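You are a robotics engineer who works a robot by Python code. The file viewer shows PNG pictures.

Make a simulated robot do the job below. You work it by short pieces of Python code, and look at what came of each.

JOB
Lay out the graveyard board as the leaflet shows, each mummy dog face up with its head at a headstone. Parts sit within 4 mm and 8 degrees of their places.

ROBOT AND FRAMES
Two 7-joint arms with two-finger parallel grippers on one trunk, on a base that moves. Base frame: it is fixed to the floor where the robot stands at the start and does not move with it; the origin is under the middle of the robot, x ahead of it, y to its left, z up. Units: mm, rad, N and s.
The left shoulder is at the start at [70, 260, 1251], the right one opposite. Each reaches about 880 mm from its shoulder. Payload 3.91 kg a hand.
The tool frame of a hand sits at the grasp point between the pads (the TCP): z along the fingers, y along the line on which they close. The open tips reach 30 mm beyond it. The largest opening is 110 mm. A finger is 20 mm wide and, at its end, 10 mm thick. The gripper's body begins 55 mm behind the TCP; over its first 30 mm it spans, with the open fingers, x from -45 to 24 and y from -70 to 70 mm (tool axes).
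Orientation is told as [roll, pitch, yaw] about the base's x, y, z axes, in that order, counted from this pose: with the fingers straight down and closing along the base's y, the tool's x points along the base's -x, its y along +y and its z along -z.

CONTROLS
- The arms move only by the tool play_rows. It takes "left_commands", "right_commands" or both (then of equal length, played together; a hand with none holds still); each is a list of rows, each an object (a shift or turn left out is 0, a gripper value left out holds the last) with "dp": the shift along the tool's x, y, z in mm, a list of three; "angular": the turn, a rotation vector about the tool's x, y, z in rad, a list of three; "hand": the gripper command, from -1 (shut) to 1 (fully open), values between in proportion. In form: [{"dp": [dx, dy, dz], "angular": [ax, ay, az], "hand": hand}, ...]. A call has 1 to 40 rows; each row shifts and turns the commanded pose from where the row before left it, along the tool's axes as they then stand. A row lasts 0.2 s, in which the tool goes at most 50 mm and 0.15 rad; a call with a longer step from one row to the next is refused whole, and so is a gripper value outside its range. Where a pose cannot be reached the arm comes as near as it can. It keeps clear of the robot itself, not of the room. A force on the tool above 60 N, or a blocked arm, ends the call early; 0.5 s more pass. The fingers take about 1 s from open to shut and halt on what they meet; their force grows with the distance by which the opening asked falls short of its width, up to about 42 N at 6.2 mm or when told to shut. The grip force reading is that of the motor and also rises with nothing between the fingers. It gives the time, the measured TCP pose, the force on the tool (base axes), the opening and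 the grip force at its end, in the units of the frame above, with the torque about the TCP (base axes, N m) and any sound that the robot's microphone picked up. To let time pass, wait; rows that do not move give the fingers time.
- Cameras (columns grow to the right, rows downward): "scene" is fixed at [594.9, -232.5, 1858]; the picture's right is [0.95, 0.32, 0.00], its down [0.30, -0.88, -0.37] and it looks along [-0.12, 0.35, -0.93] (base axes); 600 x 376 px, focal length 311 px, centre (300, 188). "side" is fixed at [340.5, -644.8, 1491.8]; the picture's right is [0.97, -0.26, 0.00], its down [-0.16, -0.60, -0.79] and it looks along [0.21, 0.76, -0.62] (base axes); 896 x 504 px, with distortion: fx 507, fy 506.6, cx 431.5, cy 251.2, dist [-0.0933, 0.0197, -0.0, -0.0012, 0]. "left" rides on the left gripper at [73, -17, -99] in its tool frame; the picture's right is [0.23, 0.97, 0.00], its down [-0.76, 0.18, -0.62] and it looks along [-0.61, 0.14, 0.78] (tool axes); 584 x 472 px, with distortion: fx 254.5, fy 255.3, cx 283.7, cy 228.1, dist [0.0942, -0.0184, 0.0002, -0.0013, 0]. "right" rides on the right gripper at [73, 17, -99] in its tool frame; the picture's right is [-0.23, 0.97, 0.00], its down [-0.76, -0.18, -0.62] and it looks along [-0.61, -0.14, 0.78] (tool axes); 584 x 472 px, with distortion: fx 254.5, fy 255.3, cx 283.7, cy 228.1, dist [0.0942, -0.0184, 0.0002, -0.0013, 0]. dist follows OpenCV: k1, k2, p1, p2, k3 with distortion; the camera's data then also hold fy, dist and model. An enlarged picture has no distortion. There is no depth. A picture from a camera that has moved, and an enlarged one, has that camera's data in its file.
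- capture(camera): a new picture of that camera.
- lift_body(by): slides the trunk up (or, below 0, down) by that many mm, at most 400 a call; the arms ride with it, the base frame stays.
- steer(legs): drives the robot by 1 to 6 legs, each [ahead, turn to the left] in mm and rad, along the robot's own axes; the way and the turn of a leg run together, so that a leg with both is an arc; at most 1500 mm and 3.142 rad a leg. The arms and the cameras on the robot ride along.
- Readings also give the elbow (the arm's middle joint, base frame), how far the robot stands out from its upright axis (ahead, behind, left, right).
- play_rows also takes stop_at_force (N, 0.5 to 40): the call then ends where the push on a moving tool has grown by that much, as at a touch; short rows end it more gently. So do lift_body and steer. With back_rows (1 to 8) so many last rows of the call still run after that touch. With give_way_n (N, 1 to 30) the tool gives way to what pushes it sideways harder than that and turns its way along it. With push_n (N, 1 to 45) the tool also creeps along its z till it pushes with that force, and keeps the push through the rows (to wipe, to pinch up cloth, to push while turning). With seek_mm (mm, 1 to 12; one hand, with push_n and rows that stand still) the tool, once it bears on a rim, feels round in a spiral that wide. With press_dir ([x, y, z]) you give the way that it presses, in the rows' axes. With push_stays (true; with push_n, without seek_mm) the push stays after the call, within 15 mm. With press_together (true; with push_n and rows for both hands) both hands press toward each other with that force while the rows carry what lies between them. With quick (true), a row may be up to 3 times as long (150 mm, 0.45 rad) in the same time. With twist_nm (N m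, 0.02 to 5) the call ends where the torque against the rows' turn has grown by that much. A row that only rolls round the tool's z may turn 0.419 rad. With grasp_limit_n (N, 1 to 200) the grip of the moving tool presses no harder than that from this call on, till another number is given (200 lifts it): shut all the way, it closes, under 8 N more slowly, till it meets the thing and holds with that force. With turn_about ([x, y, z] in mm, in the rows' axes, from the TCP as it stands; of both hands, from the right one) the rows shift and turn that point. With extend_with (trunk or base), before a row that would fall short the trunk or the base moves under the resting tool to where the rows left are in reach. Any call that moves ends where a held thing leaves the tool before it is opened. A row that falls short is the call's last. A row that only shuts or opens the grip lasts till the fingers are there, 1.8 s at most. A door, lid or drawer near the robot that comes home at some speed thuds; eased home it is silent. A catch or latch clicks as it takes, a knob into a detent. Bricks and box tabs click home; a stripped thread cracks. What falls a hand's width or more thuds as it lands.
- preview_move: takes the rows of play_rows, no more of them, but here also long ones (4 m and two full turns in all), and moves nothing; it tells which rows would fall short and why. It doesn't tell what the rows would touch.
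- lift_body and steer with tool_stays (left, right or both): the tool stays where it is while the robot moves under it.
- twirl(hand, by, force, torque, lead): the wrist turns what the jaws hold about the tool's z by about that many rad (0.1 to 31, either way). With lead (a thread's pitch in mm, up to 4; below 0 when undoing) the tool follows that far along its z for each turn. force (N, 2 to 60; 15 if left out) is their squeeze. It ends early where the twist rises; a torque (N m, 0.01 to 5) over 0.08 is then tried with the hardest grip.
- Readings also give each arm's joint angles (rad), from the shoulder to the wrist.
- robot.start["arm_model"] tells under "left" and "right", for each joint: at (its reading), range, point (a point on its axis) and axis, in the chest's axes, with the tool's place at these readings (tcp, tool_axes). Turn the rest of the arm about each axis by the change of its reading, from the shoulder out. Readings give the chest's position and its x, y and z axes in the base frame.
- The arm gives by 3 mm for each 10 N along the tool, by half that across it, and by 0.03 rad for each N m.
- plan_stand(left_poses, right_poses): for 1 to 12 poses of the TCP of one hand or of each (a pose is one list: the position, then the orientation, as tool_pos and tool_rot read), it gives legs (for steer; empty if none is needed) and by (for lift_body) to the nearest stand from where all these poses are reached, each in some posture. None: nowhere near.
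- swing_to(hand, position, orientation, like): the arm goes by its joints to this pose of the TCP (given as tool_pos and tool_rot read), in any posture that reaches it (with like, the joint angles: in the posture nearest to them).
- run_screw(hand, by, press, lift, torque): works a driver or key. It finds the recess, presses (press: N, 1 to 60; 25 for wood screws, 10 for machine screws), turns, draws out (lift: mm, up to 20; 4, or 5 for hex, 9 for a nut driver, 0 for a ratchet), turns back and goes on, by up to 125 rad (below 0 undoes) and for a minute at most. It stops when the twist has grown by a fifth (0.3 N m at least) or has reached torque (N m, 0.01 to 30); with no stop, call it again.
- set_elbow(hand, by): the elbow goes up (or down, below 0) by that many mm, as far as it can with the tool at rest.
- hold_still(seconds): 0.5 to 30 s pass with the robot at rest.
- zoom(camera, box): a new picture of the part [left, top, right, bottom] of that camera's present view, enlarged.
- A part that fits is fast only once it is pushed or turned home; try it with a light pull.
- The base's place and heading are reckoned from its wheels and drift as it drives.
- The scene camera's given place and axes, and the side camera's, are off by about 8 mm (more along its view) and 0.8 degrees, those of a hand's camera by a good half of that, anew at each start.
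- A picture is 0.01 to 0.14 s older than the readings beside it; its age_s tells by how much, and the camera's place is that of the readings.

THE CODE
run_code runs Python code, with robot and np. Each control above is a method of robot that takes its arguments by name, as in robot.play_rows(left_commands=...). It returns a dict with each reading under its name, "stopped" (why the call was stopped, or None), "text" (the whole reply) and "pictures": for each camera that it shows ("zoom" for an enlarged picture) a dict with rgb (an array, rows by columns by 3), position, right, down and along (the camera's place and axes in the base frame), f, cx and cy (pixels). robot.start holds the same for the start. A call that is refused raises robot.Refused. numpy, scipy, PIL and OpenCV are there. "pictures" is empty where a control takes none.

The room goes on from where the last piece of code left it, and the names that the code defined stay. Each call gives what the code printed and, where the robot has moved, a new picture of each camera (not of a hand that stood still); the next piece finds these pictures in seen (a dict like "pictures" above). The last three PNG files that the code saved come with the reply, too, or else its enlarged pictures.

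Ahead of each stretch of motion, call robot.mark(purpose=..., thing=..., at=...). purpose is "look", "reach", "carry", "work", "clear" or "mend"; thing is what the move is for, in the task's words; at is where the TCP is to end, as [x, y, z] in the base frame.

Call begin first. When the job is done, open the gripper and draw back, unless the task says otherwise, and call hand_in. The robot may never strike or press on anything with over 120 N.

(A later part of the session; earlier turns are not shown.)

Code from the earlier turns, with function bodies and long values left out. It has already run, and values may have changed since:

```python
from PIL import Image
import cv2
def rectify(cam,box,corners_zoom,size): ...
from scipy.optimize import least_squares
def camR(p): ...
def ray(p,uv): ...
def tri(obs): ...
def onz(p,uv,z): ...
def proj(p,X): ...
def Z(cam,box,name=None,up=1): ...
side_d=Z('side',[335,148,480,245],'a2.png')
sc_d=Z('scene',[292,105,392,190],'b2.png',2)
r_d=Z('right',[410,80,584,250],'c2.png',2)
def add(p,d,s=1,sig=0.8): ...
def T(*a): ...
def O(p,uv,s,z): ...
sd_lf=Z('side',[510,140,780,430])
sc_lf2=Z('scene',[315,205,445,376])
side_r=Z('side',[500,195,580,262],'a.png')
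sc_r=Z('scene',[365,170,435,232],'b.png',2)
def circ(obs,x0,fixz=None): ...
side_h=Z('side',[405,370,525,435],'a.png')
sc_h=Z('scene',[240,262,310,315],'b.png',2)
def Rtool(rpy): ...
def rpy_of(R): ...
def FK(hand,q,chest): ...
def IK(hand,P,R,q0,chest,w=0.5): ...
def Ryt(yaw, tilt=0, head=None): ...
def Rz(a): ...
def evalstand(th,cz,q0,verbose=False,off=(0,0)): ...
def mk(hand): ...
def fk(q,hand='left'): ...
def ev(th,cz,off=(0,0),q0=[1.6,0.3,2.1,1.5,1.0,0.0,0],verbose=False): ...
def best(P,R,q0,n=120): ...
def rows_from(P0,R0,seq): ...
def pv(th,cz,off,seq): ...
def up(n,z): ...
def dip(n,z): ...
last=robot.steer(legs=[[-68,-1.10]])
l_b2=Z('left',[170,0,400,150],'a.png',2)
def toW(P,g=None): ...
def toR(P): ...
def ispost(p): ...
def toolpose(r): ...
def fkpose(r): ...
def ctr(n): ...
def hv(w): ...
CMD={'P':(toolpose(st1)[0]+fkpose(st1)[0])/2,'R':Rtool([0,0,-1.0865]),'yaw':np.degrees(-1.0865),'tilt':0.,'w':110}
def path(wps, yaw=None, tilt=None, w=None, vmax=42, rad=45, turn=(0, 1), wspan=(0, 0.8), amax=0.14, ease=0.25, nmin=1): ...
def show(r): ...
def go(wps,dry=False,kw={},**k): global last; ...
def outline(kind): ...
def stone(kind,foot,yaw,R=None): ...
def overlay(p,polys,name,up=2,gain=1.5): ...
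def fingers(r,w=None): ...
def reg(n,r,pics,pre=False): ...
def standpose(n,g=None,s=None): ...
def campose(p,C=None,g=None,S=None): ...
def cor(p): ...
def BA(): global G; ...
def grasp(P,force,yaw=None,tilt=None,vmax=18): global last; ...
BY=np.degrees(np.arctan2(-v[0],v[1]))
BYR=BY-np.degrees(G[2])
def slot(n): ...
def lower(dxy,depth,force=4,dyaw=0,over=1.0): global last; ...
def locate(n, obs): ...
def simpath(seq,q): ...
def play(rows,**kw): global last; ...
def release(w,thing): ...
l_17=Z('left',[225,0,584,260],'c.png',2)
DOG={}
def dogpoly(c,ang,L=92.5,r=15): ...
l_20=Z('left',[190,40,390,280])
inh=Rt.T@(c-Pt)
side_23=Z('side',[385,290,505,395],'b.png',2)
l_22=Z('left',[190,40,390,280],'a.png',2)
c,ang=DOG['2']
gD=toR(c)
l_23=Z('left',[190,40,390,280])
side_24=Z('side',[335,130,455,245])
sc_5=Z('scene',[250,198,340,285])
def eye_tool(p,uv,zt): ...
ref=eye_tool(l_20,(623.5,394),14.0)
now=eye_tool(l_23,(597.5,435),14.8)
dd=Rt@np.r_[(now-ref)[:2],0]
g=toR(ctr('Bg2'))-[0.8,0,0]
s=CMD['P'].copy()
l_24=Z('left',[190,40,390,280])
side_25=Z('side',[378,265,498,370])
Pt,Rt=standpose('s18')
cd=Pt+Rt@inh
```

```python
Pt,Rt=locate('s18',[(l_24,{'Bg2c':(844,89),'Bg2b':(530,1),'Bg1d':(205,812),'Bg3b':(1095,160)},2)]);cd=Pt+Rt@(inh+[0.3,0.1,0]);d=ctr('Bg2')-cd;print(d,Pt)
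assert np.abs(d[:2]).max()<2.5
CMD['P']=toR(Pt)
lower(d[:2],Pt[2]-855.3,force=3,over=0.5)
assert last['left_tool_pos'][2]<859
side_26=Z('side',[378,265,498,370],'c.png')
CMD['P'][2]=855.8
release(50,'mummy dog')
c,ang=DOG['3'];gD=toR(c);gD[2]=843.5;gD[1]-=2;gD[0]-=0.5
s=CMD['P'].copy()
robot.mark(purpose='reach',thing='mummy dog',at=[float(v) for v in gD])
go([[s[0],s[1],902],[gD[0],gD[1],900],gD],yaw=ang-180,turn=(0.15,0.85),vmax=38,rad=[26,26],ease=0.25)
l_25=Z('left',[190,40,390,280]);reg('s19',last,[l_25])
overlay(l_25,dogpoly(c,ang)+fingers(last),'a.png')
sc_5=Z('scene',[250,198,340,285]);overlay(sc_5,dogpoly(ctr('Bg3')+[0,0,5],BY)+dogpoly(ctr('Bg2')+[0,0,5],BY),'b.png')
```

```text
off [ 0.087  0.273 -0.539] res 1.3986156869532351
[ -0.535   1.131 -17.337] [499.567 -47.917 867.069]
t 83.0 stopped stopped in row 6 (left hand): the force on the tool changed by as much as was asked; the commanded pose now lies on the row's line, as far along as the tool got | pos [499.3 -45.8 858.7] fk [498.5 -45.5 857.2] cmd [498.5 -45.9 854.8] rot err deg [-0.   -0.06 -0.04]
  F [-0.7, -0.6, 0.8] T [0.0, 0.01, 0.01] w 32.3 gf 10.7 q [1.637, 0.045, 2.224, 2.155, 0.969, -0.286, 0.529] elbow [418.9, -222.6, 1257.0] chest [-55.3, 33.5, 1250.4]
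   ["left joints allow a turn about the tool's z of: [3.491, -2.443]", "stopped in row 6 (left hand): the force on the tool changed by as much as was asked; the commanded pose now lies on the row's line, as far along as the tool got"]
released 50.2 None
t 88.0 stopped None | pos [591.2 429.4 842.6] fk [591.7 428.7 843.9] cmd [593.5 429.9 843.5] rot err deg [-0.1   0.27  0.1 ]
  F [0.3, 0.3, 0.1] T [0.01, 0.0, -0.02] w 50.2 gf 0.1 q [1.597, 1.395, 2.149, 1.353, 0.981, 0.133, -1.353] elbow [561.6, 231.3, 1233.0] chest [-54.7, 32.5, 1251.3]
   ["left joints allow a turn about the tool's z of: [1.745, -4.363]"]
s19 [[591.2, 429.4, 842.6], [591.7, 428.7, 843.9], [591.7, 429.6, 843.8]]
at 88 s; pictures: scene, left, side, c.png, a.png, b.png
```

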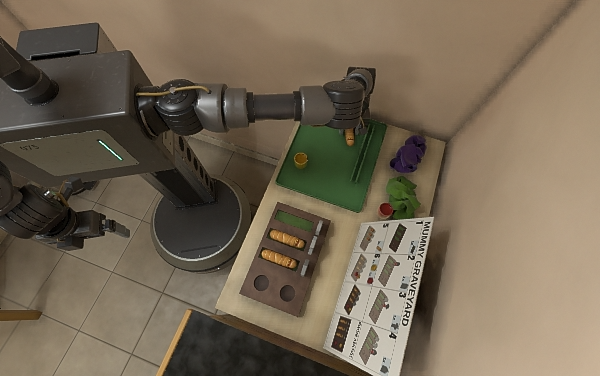

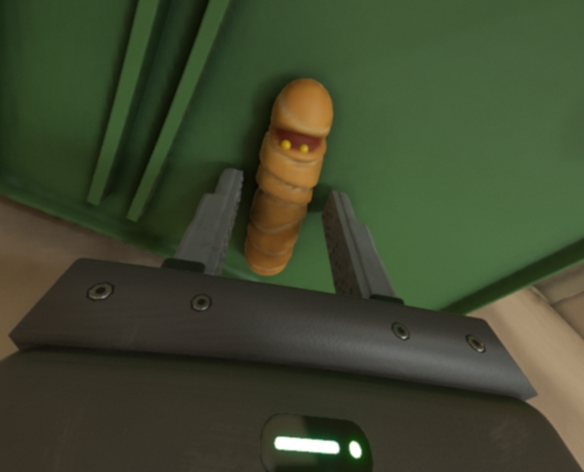

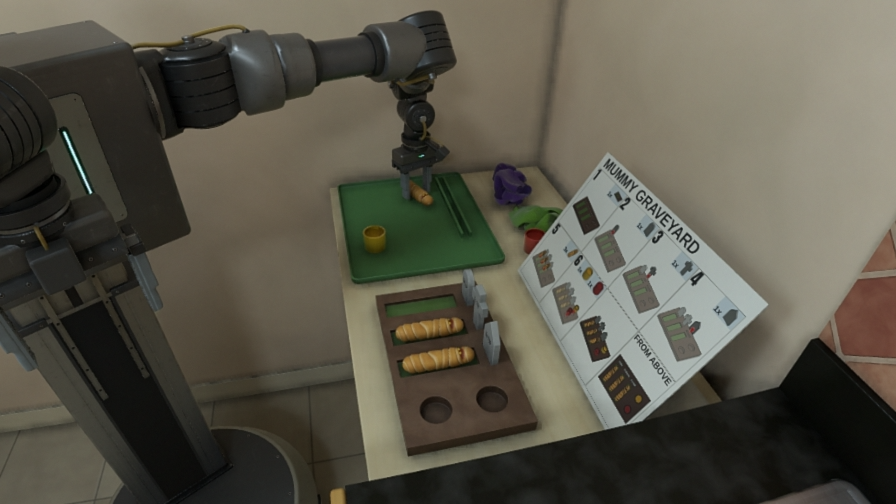

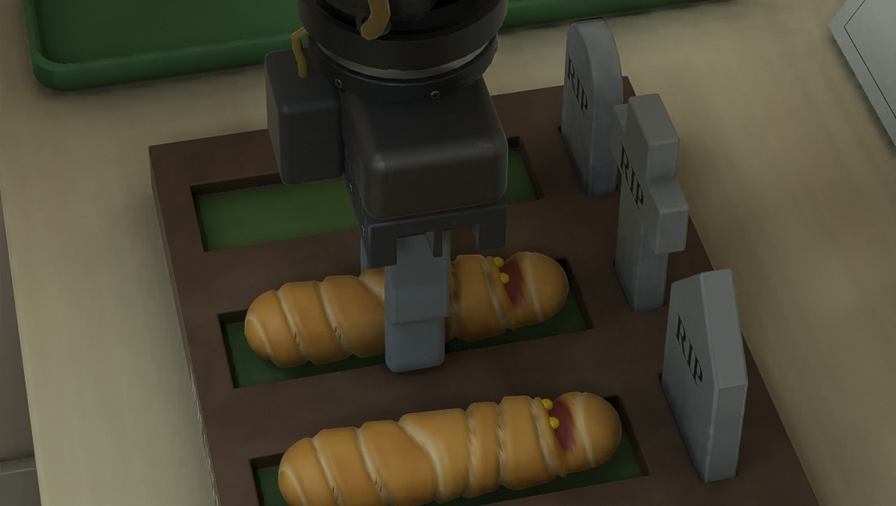

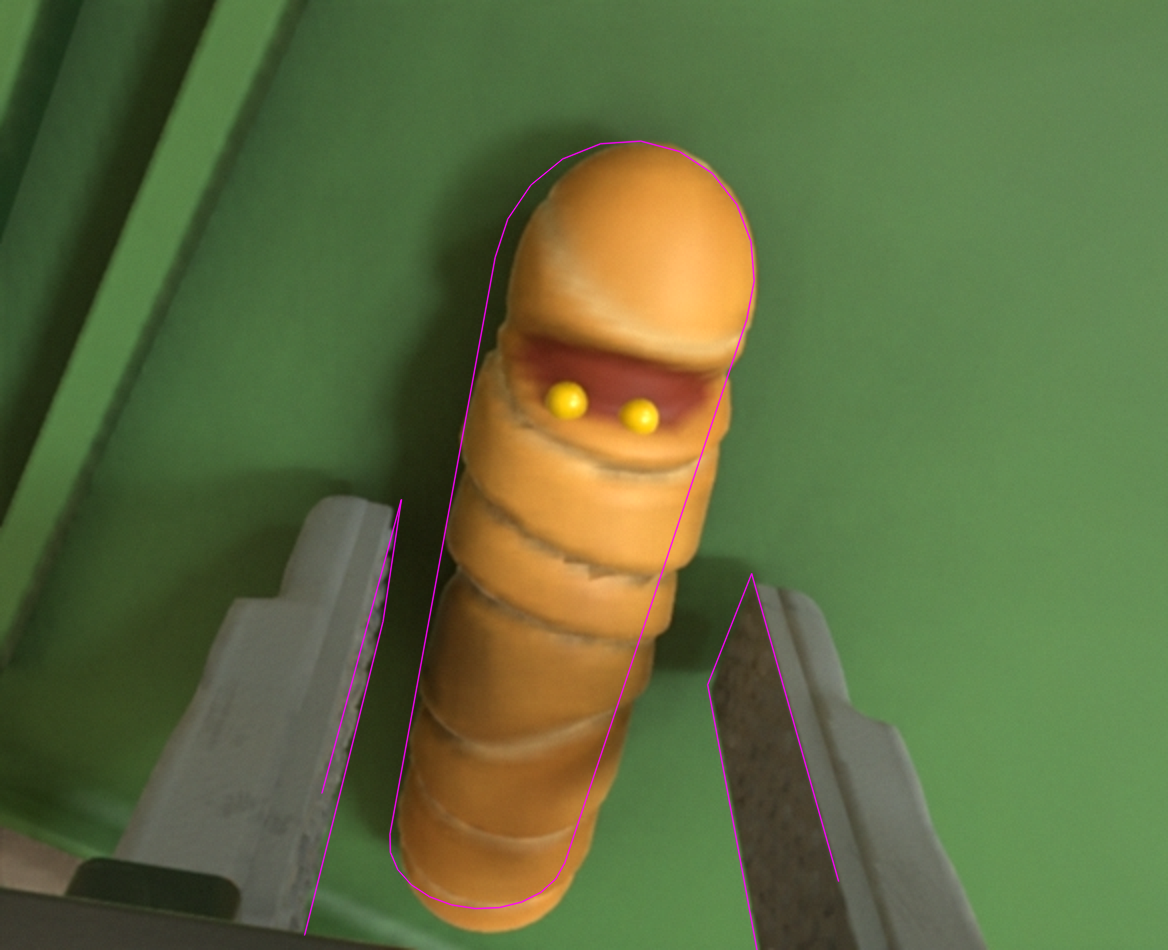

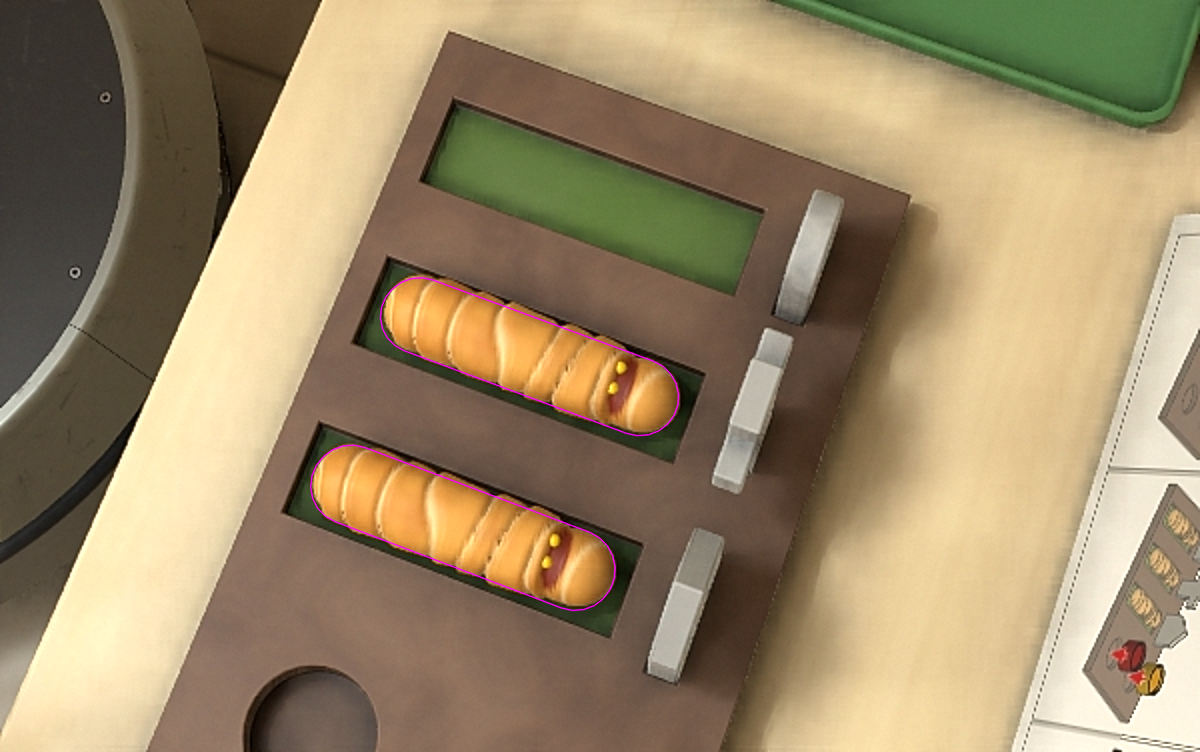

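```python
now=eye_tool(l_25,(603,408.5),14.2)
Pt,Rt=standpose('s19');CMD['P']=toR(Pt)
dd=Rt@np.r_[(now-ref)[:2],0];print(dd)
grasp(np.r_[CMD['P'][:2]+dd[:2],843.5],10,vmax=14)
assert 29<last['left_grip_width']<35
g=toR(ctr('Bg1'))-[0.8,0,0];s=CMD['P'].copy()
robot.mark(purpose='carry',thing='mummy dog',at=[float(g[0]),float(g[1]),856.])
go([[s[0],s[1],903],[g[0]-1,g[1]+0.5,897],[g[0]-1,g[1]+0.5,869]],yaw=-180+BYR,turn=(0.1,0.8),vmax=36,rad=[30,20],ease=0.25)
l_26=Z('left',[190,40,390,280]);side_27=Z('side',[372,243,492,348]);reg('s20',last,[l_26,side_27])
Pt,Rt=standpose('s20');cd=Pt+Rt@inh;print(cd,ctr('Bg1'))
overlay(l_26,dogpoly(cd,BY)+slot('Bg1'),'a.png');overlay(side_27,dogpoly(cd,BY)+slot('Bg1'),'b.png',up=1)
```

```text
[ 0.938  2.665 -0.011]
t 90.3 stopped None | pos [592.5 430.8 844. ] fk [593.4 430.2 844. ] cmd [592.5 431.9 843.5] rot err deg [-0.05 -0.02  0.1 ]
  F [0.4, -0.1, 0.4] T [0.02, 0.0, 0.0] w 32.1 gf 10.1 q [1.599, 1.4, 2.149, 1.346, 0.981, 0.131, -1.353] elbow [561.7, 233.8, 1236.8] chest [-54.7, 32.5, 1251.3]
   ['left_mean force: [-0.07, 0.06, -0.07]', 'right_mean force: [0.04, -0.03, 0.1]', "left joints allow a turn about the tool's z of: [1.745, -4.363]"]
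t 94.5 stopped None | pos [502.6  23.8 869.6] fk [502.5  23.6 869.5] cmd [500.6  24.3 869. ] rot err deg [ 0.24  0.16 -0.16]
  F [-0.2, -0.5, -1.6] T [-0.03, -0.01, 0.0] w 32.1 gf 10.3 q [1.658, 0.246, 2.19, 2.246, 0.993, -0.309, 0.243] elbow [478.6, -173.9, 1262.9] chest [-54.5, 32.4, 1249.4]
   ["left joints allow a turn about the tool's z of: [3.142, -2.618]"]
s20 [[502.6, 23.8, 869.6], [502.5, 23.6, 869.5], [501.1, 24.5, 869.7]]
[503.452  23.166 844.861] [503.096  23.    824.984]
at 94 s; pictures: scene, left, side, a.png, b.png
```

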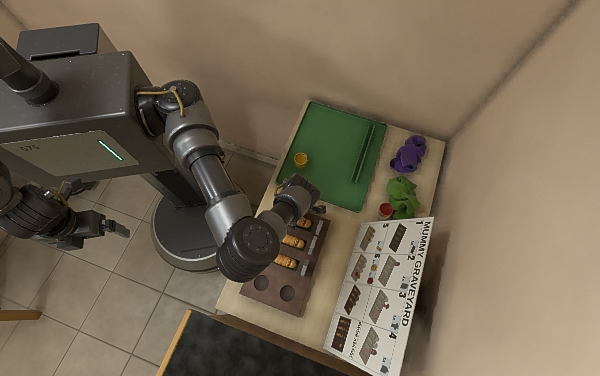

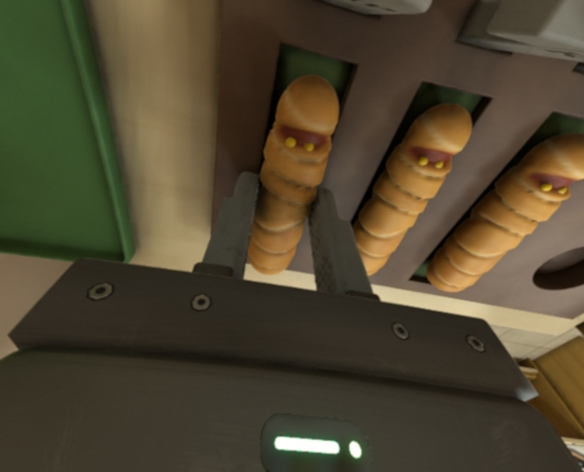

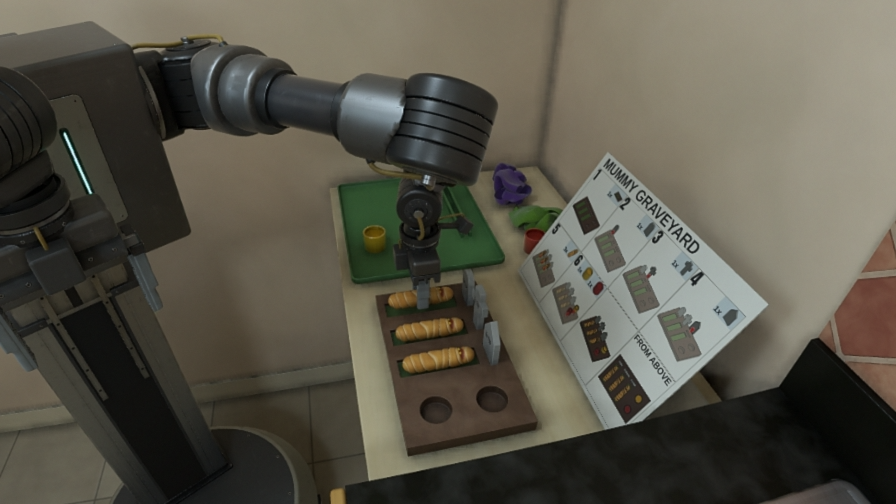

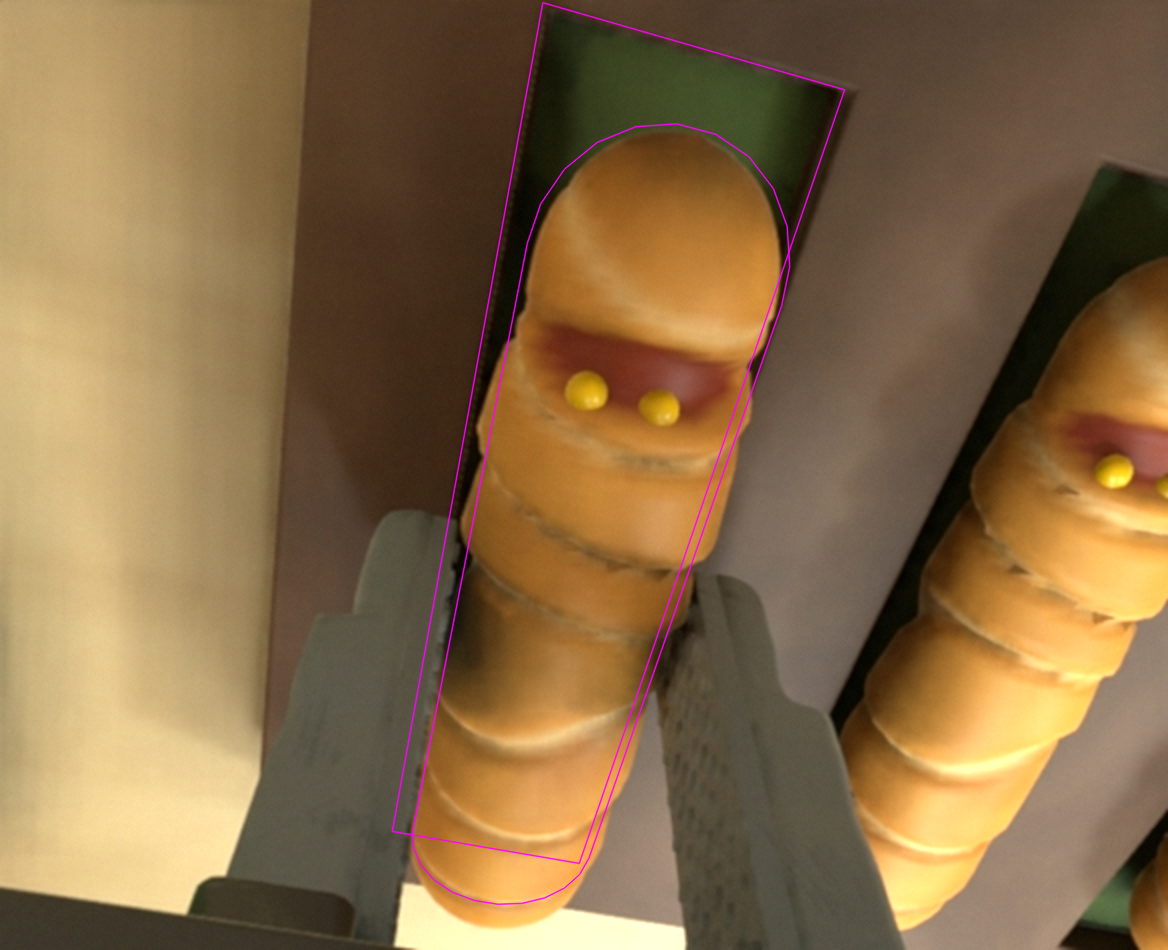

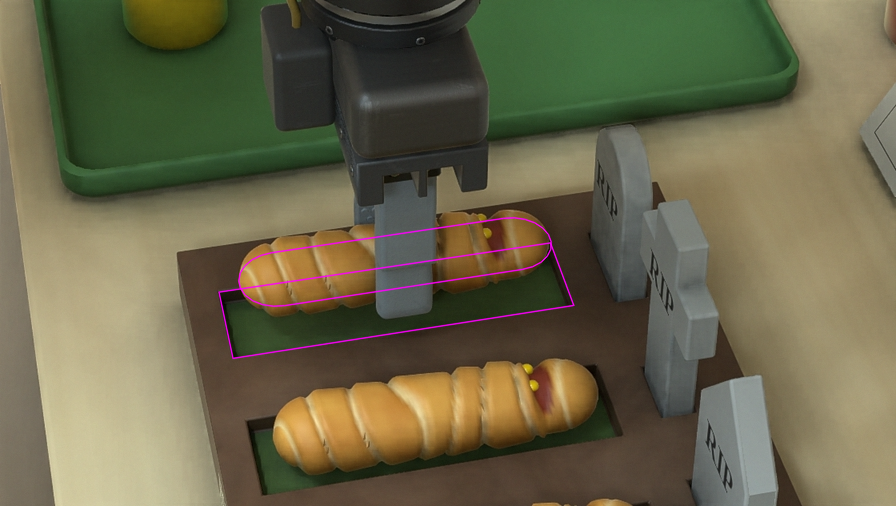

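```python
Pt,Rt=locate('s20',[(l_26,{'Bg1c':(854,91),'Bg1b':(543,4),'Bg2b':(1101,160)},2)]);cd=Pt+Rt@(inh+[-0.5,0,0]);d=ctr('Bg1')-cd;print(d,Pt)
assert np.abs(d[:2]).max()<2.5
CMD['P']=toR(Pt)
lower(d[:2],Pt[2]-855.5,force=3,over=0.5)
side_28=Z('side',[372,243,492,348],'a.png')
cR=circ([(sc_r,[(425,396),(517,480),(440,556),(348,470),(370,417),(492,537)],2),(side_r,[(400,253),(330,293),(420,348),(470,272),(360,334)],1)],[780,160,845,22])
cY=circ([(sc_d,[(238,421),(296,475),(236,526),(178,474)],2),(side_d,[(277,405),(334,436),(277,471),(219,440)],1),(r_d,[(475,279),(538,333),(413,448),(351,395)],2)],[455,250,849,22])
hR=circ([(sc_h,[(413,183),(521,295),(405,414),(296,302)],2),(side_h,[(228,200),(352,308),(232,410),(108,303)],1),(l_17,[(1085,6),(1160,95),(910,361),(821,270)],2),(l_b2,[(303,268),(388,365),(320,449),(233,345)],2)],[465,-200,828,25])
hY=circ([(sc_h,[(783,326),(892,442),(778,562),(668,446)],2),(side_h,[(638,124),(767,232),(657,325),(527,214)],1),(l_17,[(333,65),(465,236),(610,150)],2),(l_b2,[(517,486),(589,562),(517,638),(446,562)],2)],[555,-200,828,25])
print(cR,cY,hR,hY,sep='\n')
cR,cY,hR,hY=[v[0] for v in(cR,cY,hR,hY)]
```

```text
off [ 0.014  0.409 -0.778] res 3.270178659505234
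[  0.133  -0.599 -19.1  ] [502.745  23.522 868.831]
t 96.4 stopped stopped in row 7 (left hand): the force on the tool changed by as much as was asked; the commanded pose now lies on the row's line, as far along as the tool got | pos [501.   23.  856.5] fk [502.4  22.6 857.1] cmd [502.2  23.8 855. ] rot err deg [ 0.24  0.16 -0.16]
  F [0.3, 0.6, 0.7] T [0.02, 0.01, 0.01] w 32.1 gf 10.2 q [1.625, 0.243, 2.213, 2.22, 0.99, -0.33, 0.271] elbow [477.8, -173.6, 1251.0] chest [-54.5, 32.6, 1249.3]
   ["left joints allow a turn about the tool's z of: [3.316, -2.618]", "stopped in row 7 (left hand): the force on the tool changed by as much as was asked; the commanded pose now lies on the row's line, as far along as the tool got"]
(array([795.1, 156.5, 841.4,  23.9]), np.float64(0.68))
(array([455.6, 248.8, 846.5,  24.1]), np.float64(0.59))
(array([ 468.5, -205.9,  825.2,   25.2]), np.float64(0.46))
(array([ 558.4, -209.5,  825.2,   25.1]), np.float64(0.34))
at 96 s; pictures: scene, left, side, a.png
```

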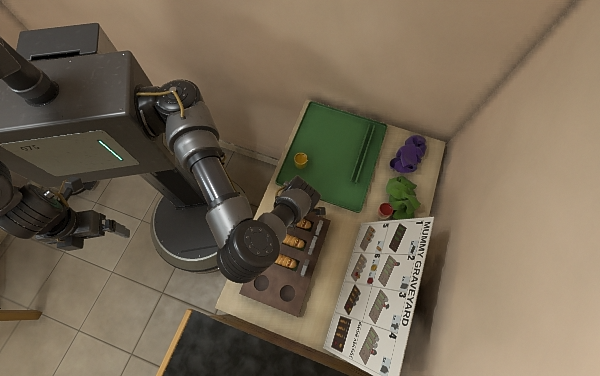

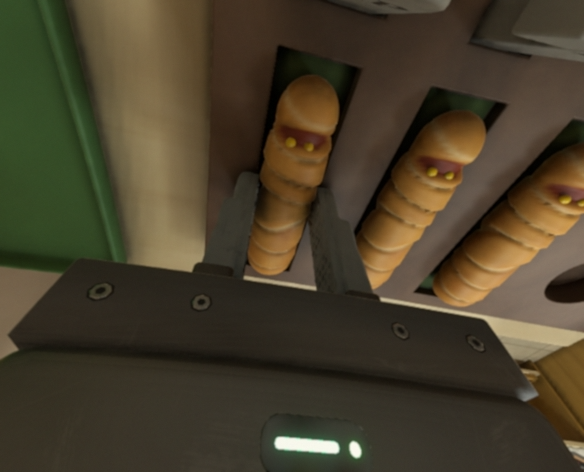

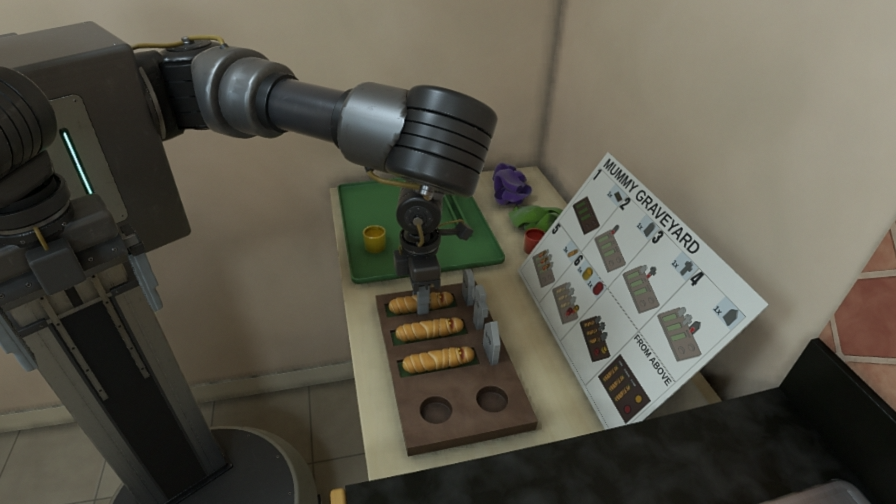

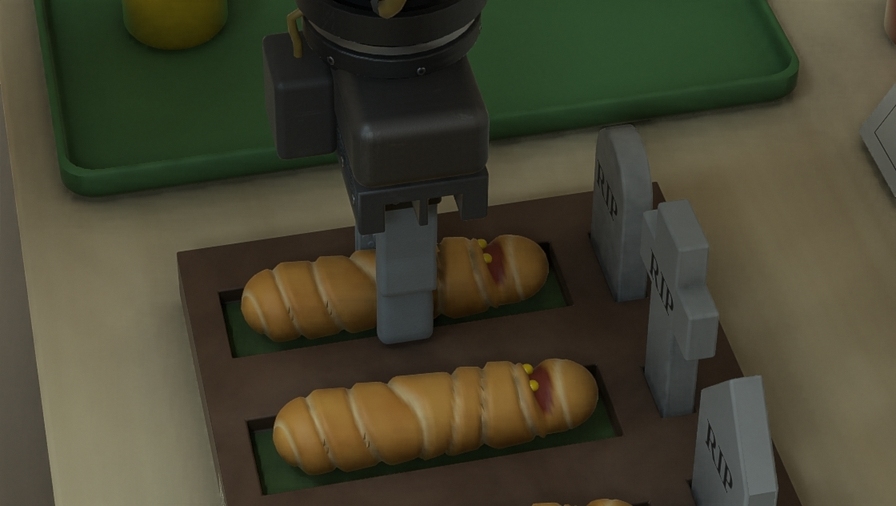

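```python
TL=T((sd_lf,(374,27),1),(sc_lf2,(418,26),1))[0];BL=O(sc_r,(133,642),2,804);print(TL,BL)
sd_g=Z('side',[503,200,573,256]);sc_g=Z('scene',[372,172,428,225])
# plane sweep stereo over the cloth
xs=np.arange(760,870,1.);ys=np.arange(130,260,1.);XX,YY=np.meshgrid(xs,ys)
def samp(p,z):
    uv=proj(cor(p),np.c_[XX.ravel(),YY.ravel(),np.full(XX.size,z)]).astype(np.float32)-.5
    return cv2.remap(p['rgb'],uv[:,0].reshape(XX.shape),uv[:,1].reshape(XX.shape),cv2.INTER_LINEAR)
ims=[np.hstack([samp(p,z)[::-1] for z in(805,812,819,826,833)]) for p in(sc_g,sd_g)]
Image.fromarray(np.clip(np.vstack(ims)*1.9,0,255).astype(np.uint8)).resize((1650,780),Image.BICUBIC).save('a.png')
def gpts(w):
    def box(a,b): return np.array(np.meshgrid(*[np.linspace(a[i],b[i],7) for i in range(3)])).reshape(3,-1).T
    return np.vstack([box((-24,-56,-112),(24,56,-55)),box((-50,-17,-108),(-24,17,-63)),box((-36,-36,-160),(36,36,-110)),box((60,-42,-135),(106,2,-90)),box((-45,-45,-240),(45,45,-150)),box((-11,-w/2-17,-60),(11,w/2+17,8)),box((-10,-w/2-10,8),(10,w/2+10,30))])
u=(TL-BL)/np.linalg.norm(TL-BL);vv=Rz(np.radians(-1.9))@[0,-1,0];nn=np.cross(u,vv)
def leafdist(X):
    D=X-BL;a=D@u;b=D@vv;c_=D@nn
    return np.sqrt((a-np.clip(a,0,302))**2+(b-np.clip(b,0,420))**2+c_**2).min()
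cY_=toR(cY[:3]);cR_=toR(cR[:3]);hY_=toR(hY[:3]);hR_=toR(hR[:3])
def tcpfor(ctr_,zc,yaw,tilt): return np.r_[ctr_[:2],zc]-Ryt(yaw,tilt)[:,2]*21
base=[(CMD['P']+[0,0,40],CMD['R']),([cY_[0],cY_[1],900],CMD['R']),([cY_[0],cY_[1],858],CMD['R']),([cY_[0],cY_[1],905],CMD['R']),([520,-100,918],CMD['R']),([hY_[0],hY_[1],915],CMD['R']),([hY_[0],hY_[1],861],CMD['R']),([hY_[0],hY_[1],970],CMD['R'])]
for yaw,tilt,yaw2 in((-180,0,-180),(-90,0,-182),(-195,20,-195),(-205,15,-205),(-205,15,-240),(-210,20,-210),(-210,20,-250),(-210,20,-272)):
    R=Ryt(yaw,tilt);P=tcpfor(cR_,832,yaw,tilt);P2=tcpfor(hR_,840,yaw2,tilt);R2=Ryt(yaw2,tilt)
    seq=base+[(P+[0,0,100],R),(P,R),(P+[0,0,70],R),([520,120,920],R),(P2+[0,0,60],R2),(P2,R2),(P2+[0,0,100],R2)]
    print(yaw,tilt,yaw2,'leaflet',round(min(leafdist(gpts(64)@R.T+P+[0,0,h]) for h in range(0,120,10))),robot.preview_move(left_commands=rows_from(CMD['P'],CMD['R'],seq))['text'][:200])
```

```text
[ 880.7   87.5 1063.8] [729.9  94.2 804. ]
-180 0 -180 leaflet 10 every row is in reach
-90 0 -182 leaflet 16 every row is in reach
-195 20 -195 leaflet 17 left hand would fall short: row 15 (row 15: the arm would meet the robot's body; short by 4.0 mm and 0.0 rad; another posture of the arm reaches the last pose; with extend_with the robot looks for a p
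-205 15 -205 leaflet 18 every row is in reach
-205 15 -240 leaflet 18 every row is in reach
-210 20 -210 leaflet 20 every row is in reach
-210 20 -250 leaflet 20 every row is in reach
-210 20 -272 leaflet 20 every row is in reach
at 96 s; pictures: scene, side, a.png
```

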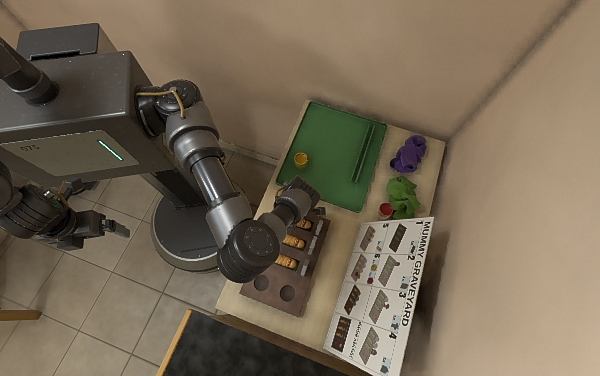

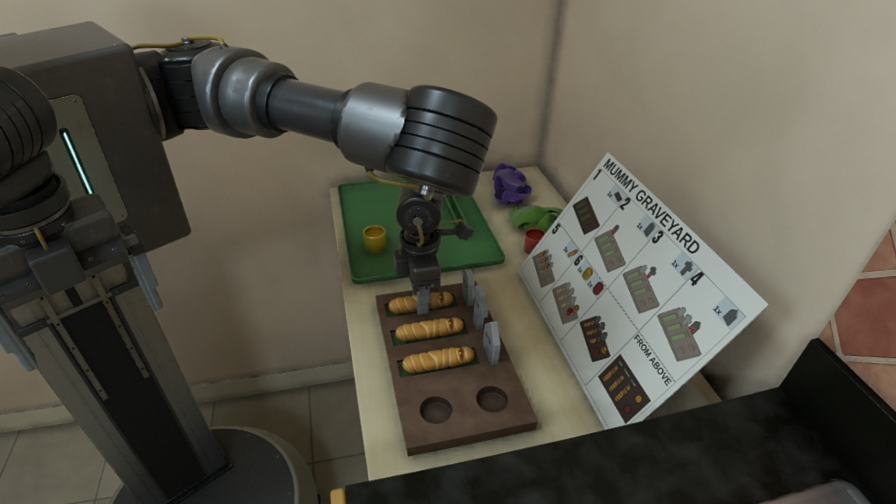

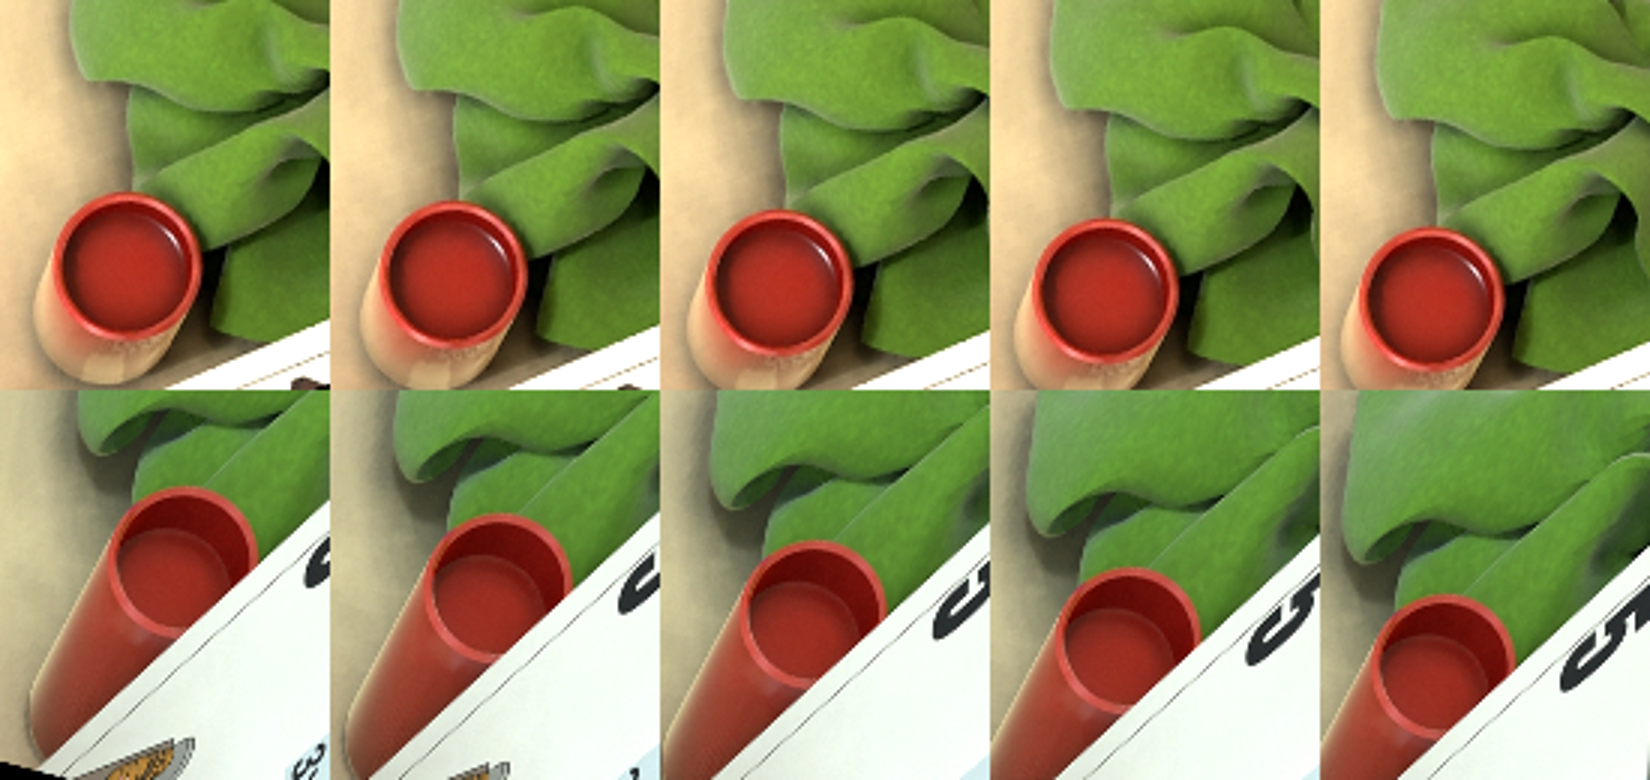

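```python
CMD['P'][2]=856
release(50,'mummy dog')
s=CMD['P'].copy();gY=np.r_[cY_[0],cY_[1]-1,858]
robot.mark(purpose='reach',thing='yellow cup',at=[float(v) for v in gY])
go([[s[0],s[1],898],[gY[0],gY[1],902],gY],w=68,wspan=(0.2,1),vmax=34,rad=[22,20],ease=0.28)
def ring(c,r=24): a=np.linspace(0,2*np.pi,49);return [np.c_[r*np.cos(a),r*np.sin(a),0*a]+np.array(c[:3])]
l_27=Z('left',[190,100,390,290]);side_29=Z('side',[325,165,425,270]);reg('s21',last,[l_27,side_29])
overlay(l_27,ring(cY)+ring(cY-[0,0,40.5,0]),'a.png');overlay(side_29,ring(cY)+ring(cY-[0,0,40.5,0])+fingers(last),'b.png',up=1)
sc_5=Z('scene',[250,198,340,285]);overlay(sc_5,sum([dogpoly(ctr('Bg%d'%i)+[0,0,5],BY) for i in(1,2,3)],[]),'c.png')
```

```text
released 50.4 None
t 99.9 stopped None | pos [455.  246.9 859.2] fk [454.8 247.  860.3] cmd [454.6 248.6 858. ] rot err deg [ 0.23 -0.01  0.36]
  F [0.6, 1.0, 0.4] T [-0.04, -0.02, 0.0] w 68.2 gf 0.2 q [1.651, 1.023, 2.142, 2.262, 1.023, -0.356, -0.548] elbow [587.7, 92.9, 1248.5] chest [-54.8, 32.6, 1249.4]
   ["left joints allow a turn about the tool's z of: [2.443, -3.491]"]
s21 [[455.0, 246.9, 859.2], [454.8, 247.0, 860.3], [454.3, 247.8, 860.1]]
at 100 s; pictures: scene, left, side, a.png, b.png, c.png
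```

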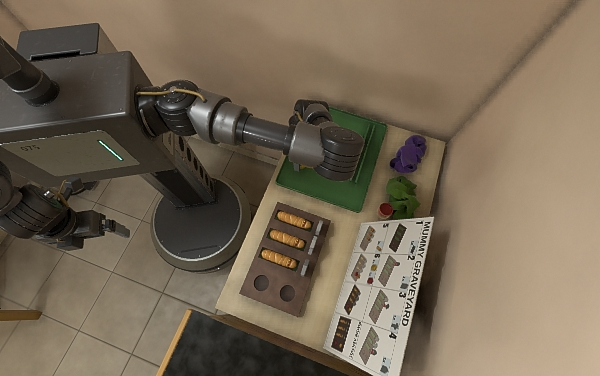

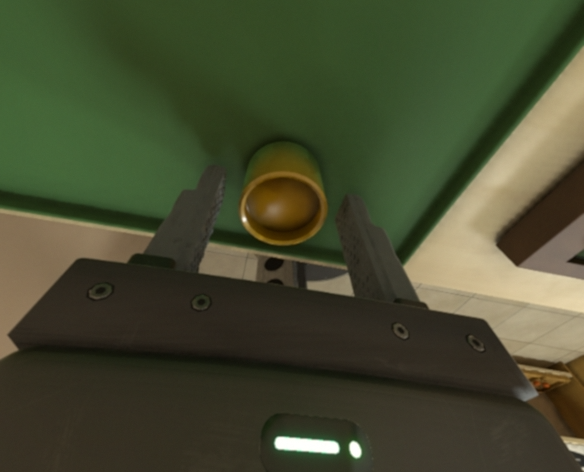

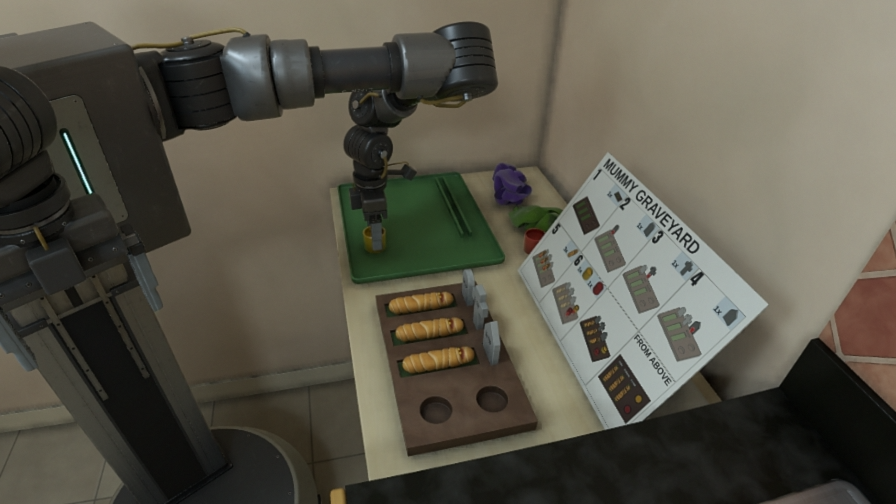

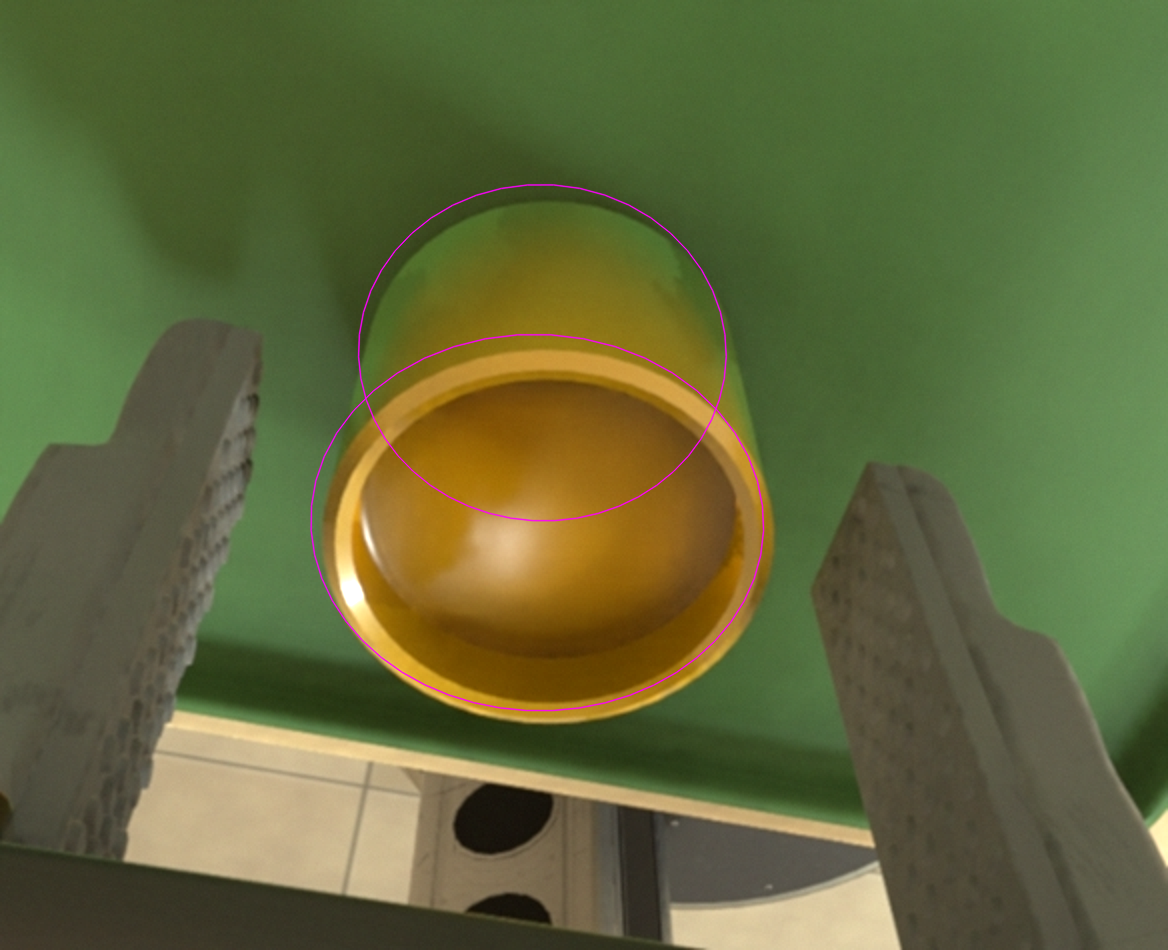

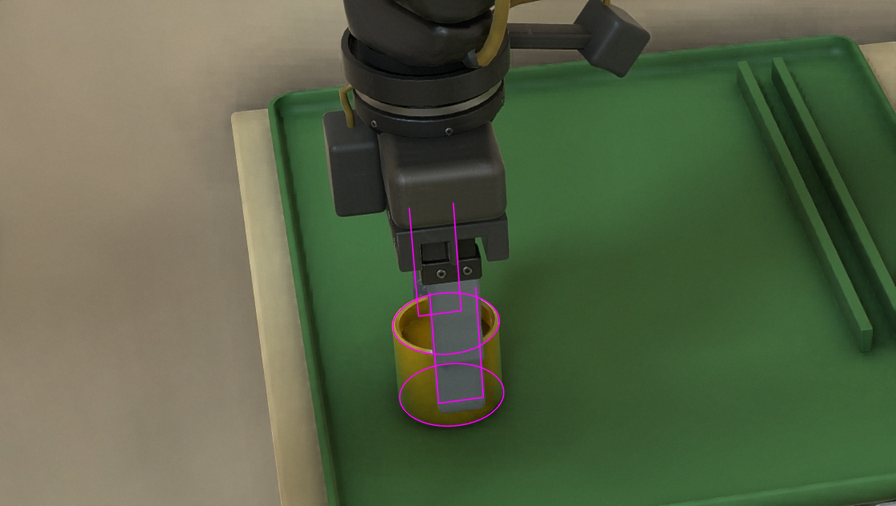

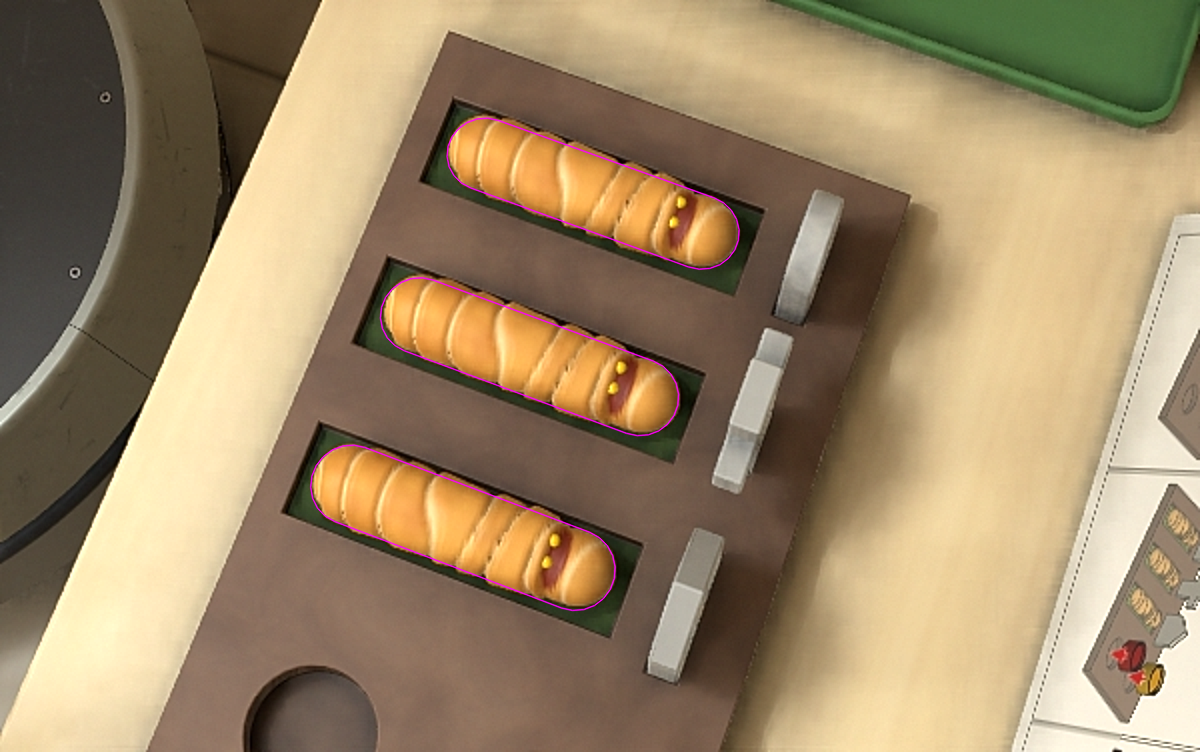

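```python
def rimfit(p,uvs,x0,r=24.05,s=2):
    f=lambda x:[np.linalg.norm(onz(cor(p),((u+.5)/s,(v+.5)/s),x[2])[:2]-x[:2])-r for u,v in uvs]
    q=least_squares(f,x0);return q.x,np.abs(q.fun).max()
x,e=rimfit(l_27,[(545,346),(323,535),(775,540),(555,724)],cY[:3]);Pt,Rt=standpose('s21');inh=Rt.T@(x-Pt);print(x,e,inh)
assert abs(inh[1])<2
play([{'hand':-1}],grasp_limit_n=14);show(last)
assert 44<last['left_grip_width']<51
CMD['P']=toR(Pt);s=CMD['P'].copy();inh[1]=0
l_28=Z('left',[190,100,390,290],'c.png',2)
h=hY_-np.r_[(CMD['R']@inh)[:2],0]
robot.mark(purpose='carry',thing='yellow cup',at=[float(h[0]),float(h[1]),862.])
go([[s[0],s[1],900],[500,60,920],[522,-130,920],[h[0],h[1],916],[h[0],h[1],886]],vmax=28,rad=[24,60,50,18],ease=0.25)
l_29=Z('left',[190,100,390,290],'a.png',2);side_30=Z('side',[440,330,545,425],'b.png',2);reg('s22',last,[l_29,side_30])
```

```text
[454.97  247.348 847.692] 0.1728386903073975 [-0.792 -0.816 12.178]
t 102.0 stopped None | pos [455.4 246.7 859. ] fk [455.9 245.9 860.2] cmd [454.6 248.6 858. ] rot err deg [0.18 0.11 0.36]
  F [-0.4, -0.2, 0.1] T [0.0, -0.01, 0.0] w 46.9 gf 12.2 q [1.653, 1.021, 2.142, 2.26, 1.023, -0.354, -0.546] elbow [587.6, 93.1, 1248.7] chest [-54.7, 32.7, 1249.4]
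   ['left_mean force: [0.23, 0.06, 0.22]', 'right_mean force: [-0.2, -0.13, 0.06]', "left joints allow a turn about the tool's z of: [2.443, -3.491]"]
t 107.5 stopped None | pos [ 561.2 -206.6  884.5] fk [ 560.9 -207.5  884.8] cmd [ 558.9 -208.6  886. ] rot err deg [-0.17  0.12 -0.27]
  F [0.8, 0.5, -0.9] T [0.0, 0.01, -0.01] w 46.9 gf 12.0 q [1.726, -0.093, 2.227, 1.682, 0.922, 0.086, 1.049] elbow [373.2, -247.9, 1287.8] chest [-53.8, 32.1, 1249.9]
   ["left joints allow a turn about the tool's z of: [4.189, -2.094]"]
s22 [[561.2, -206.6, 884.5], [560.9, -207.5, 884.8], [559.9, -206.1, 885.1]]
at 108 s; pictures: scene, left, side, c.png, a.png, b.png
```

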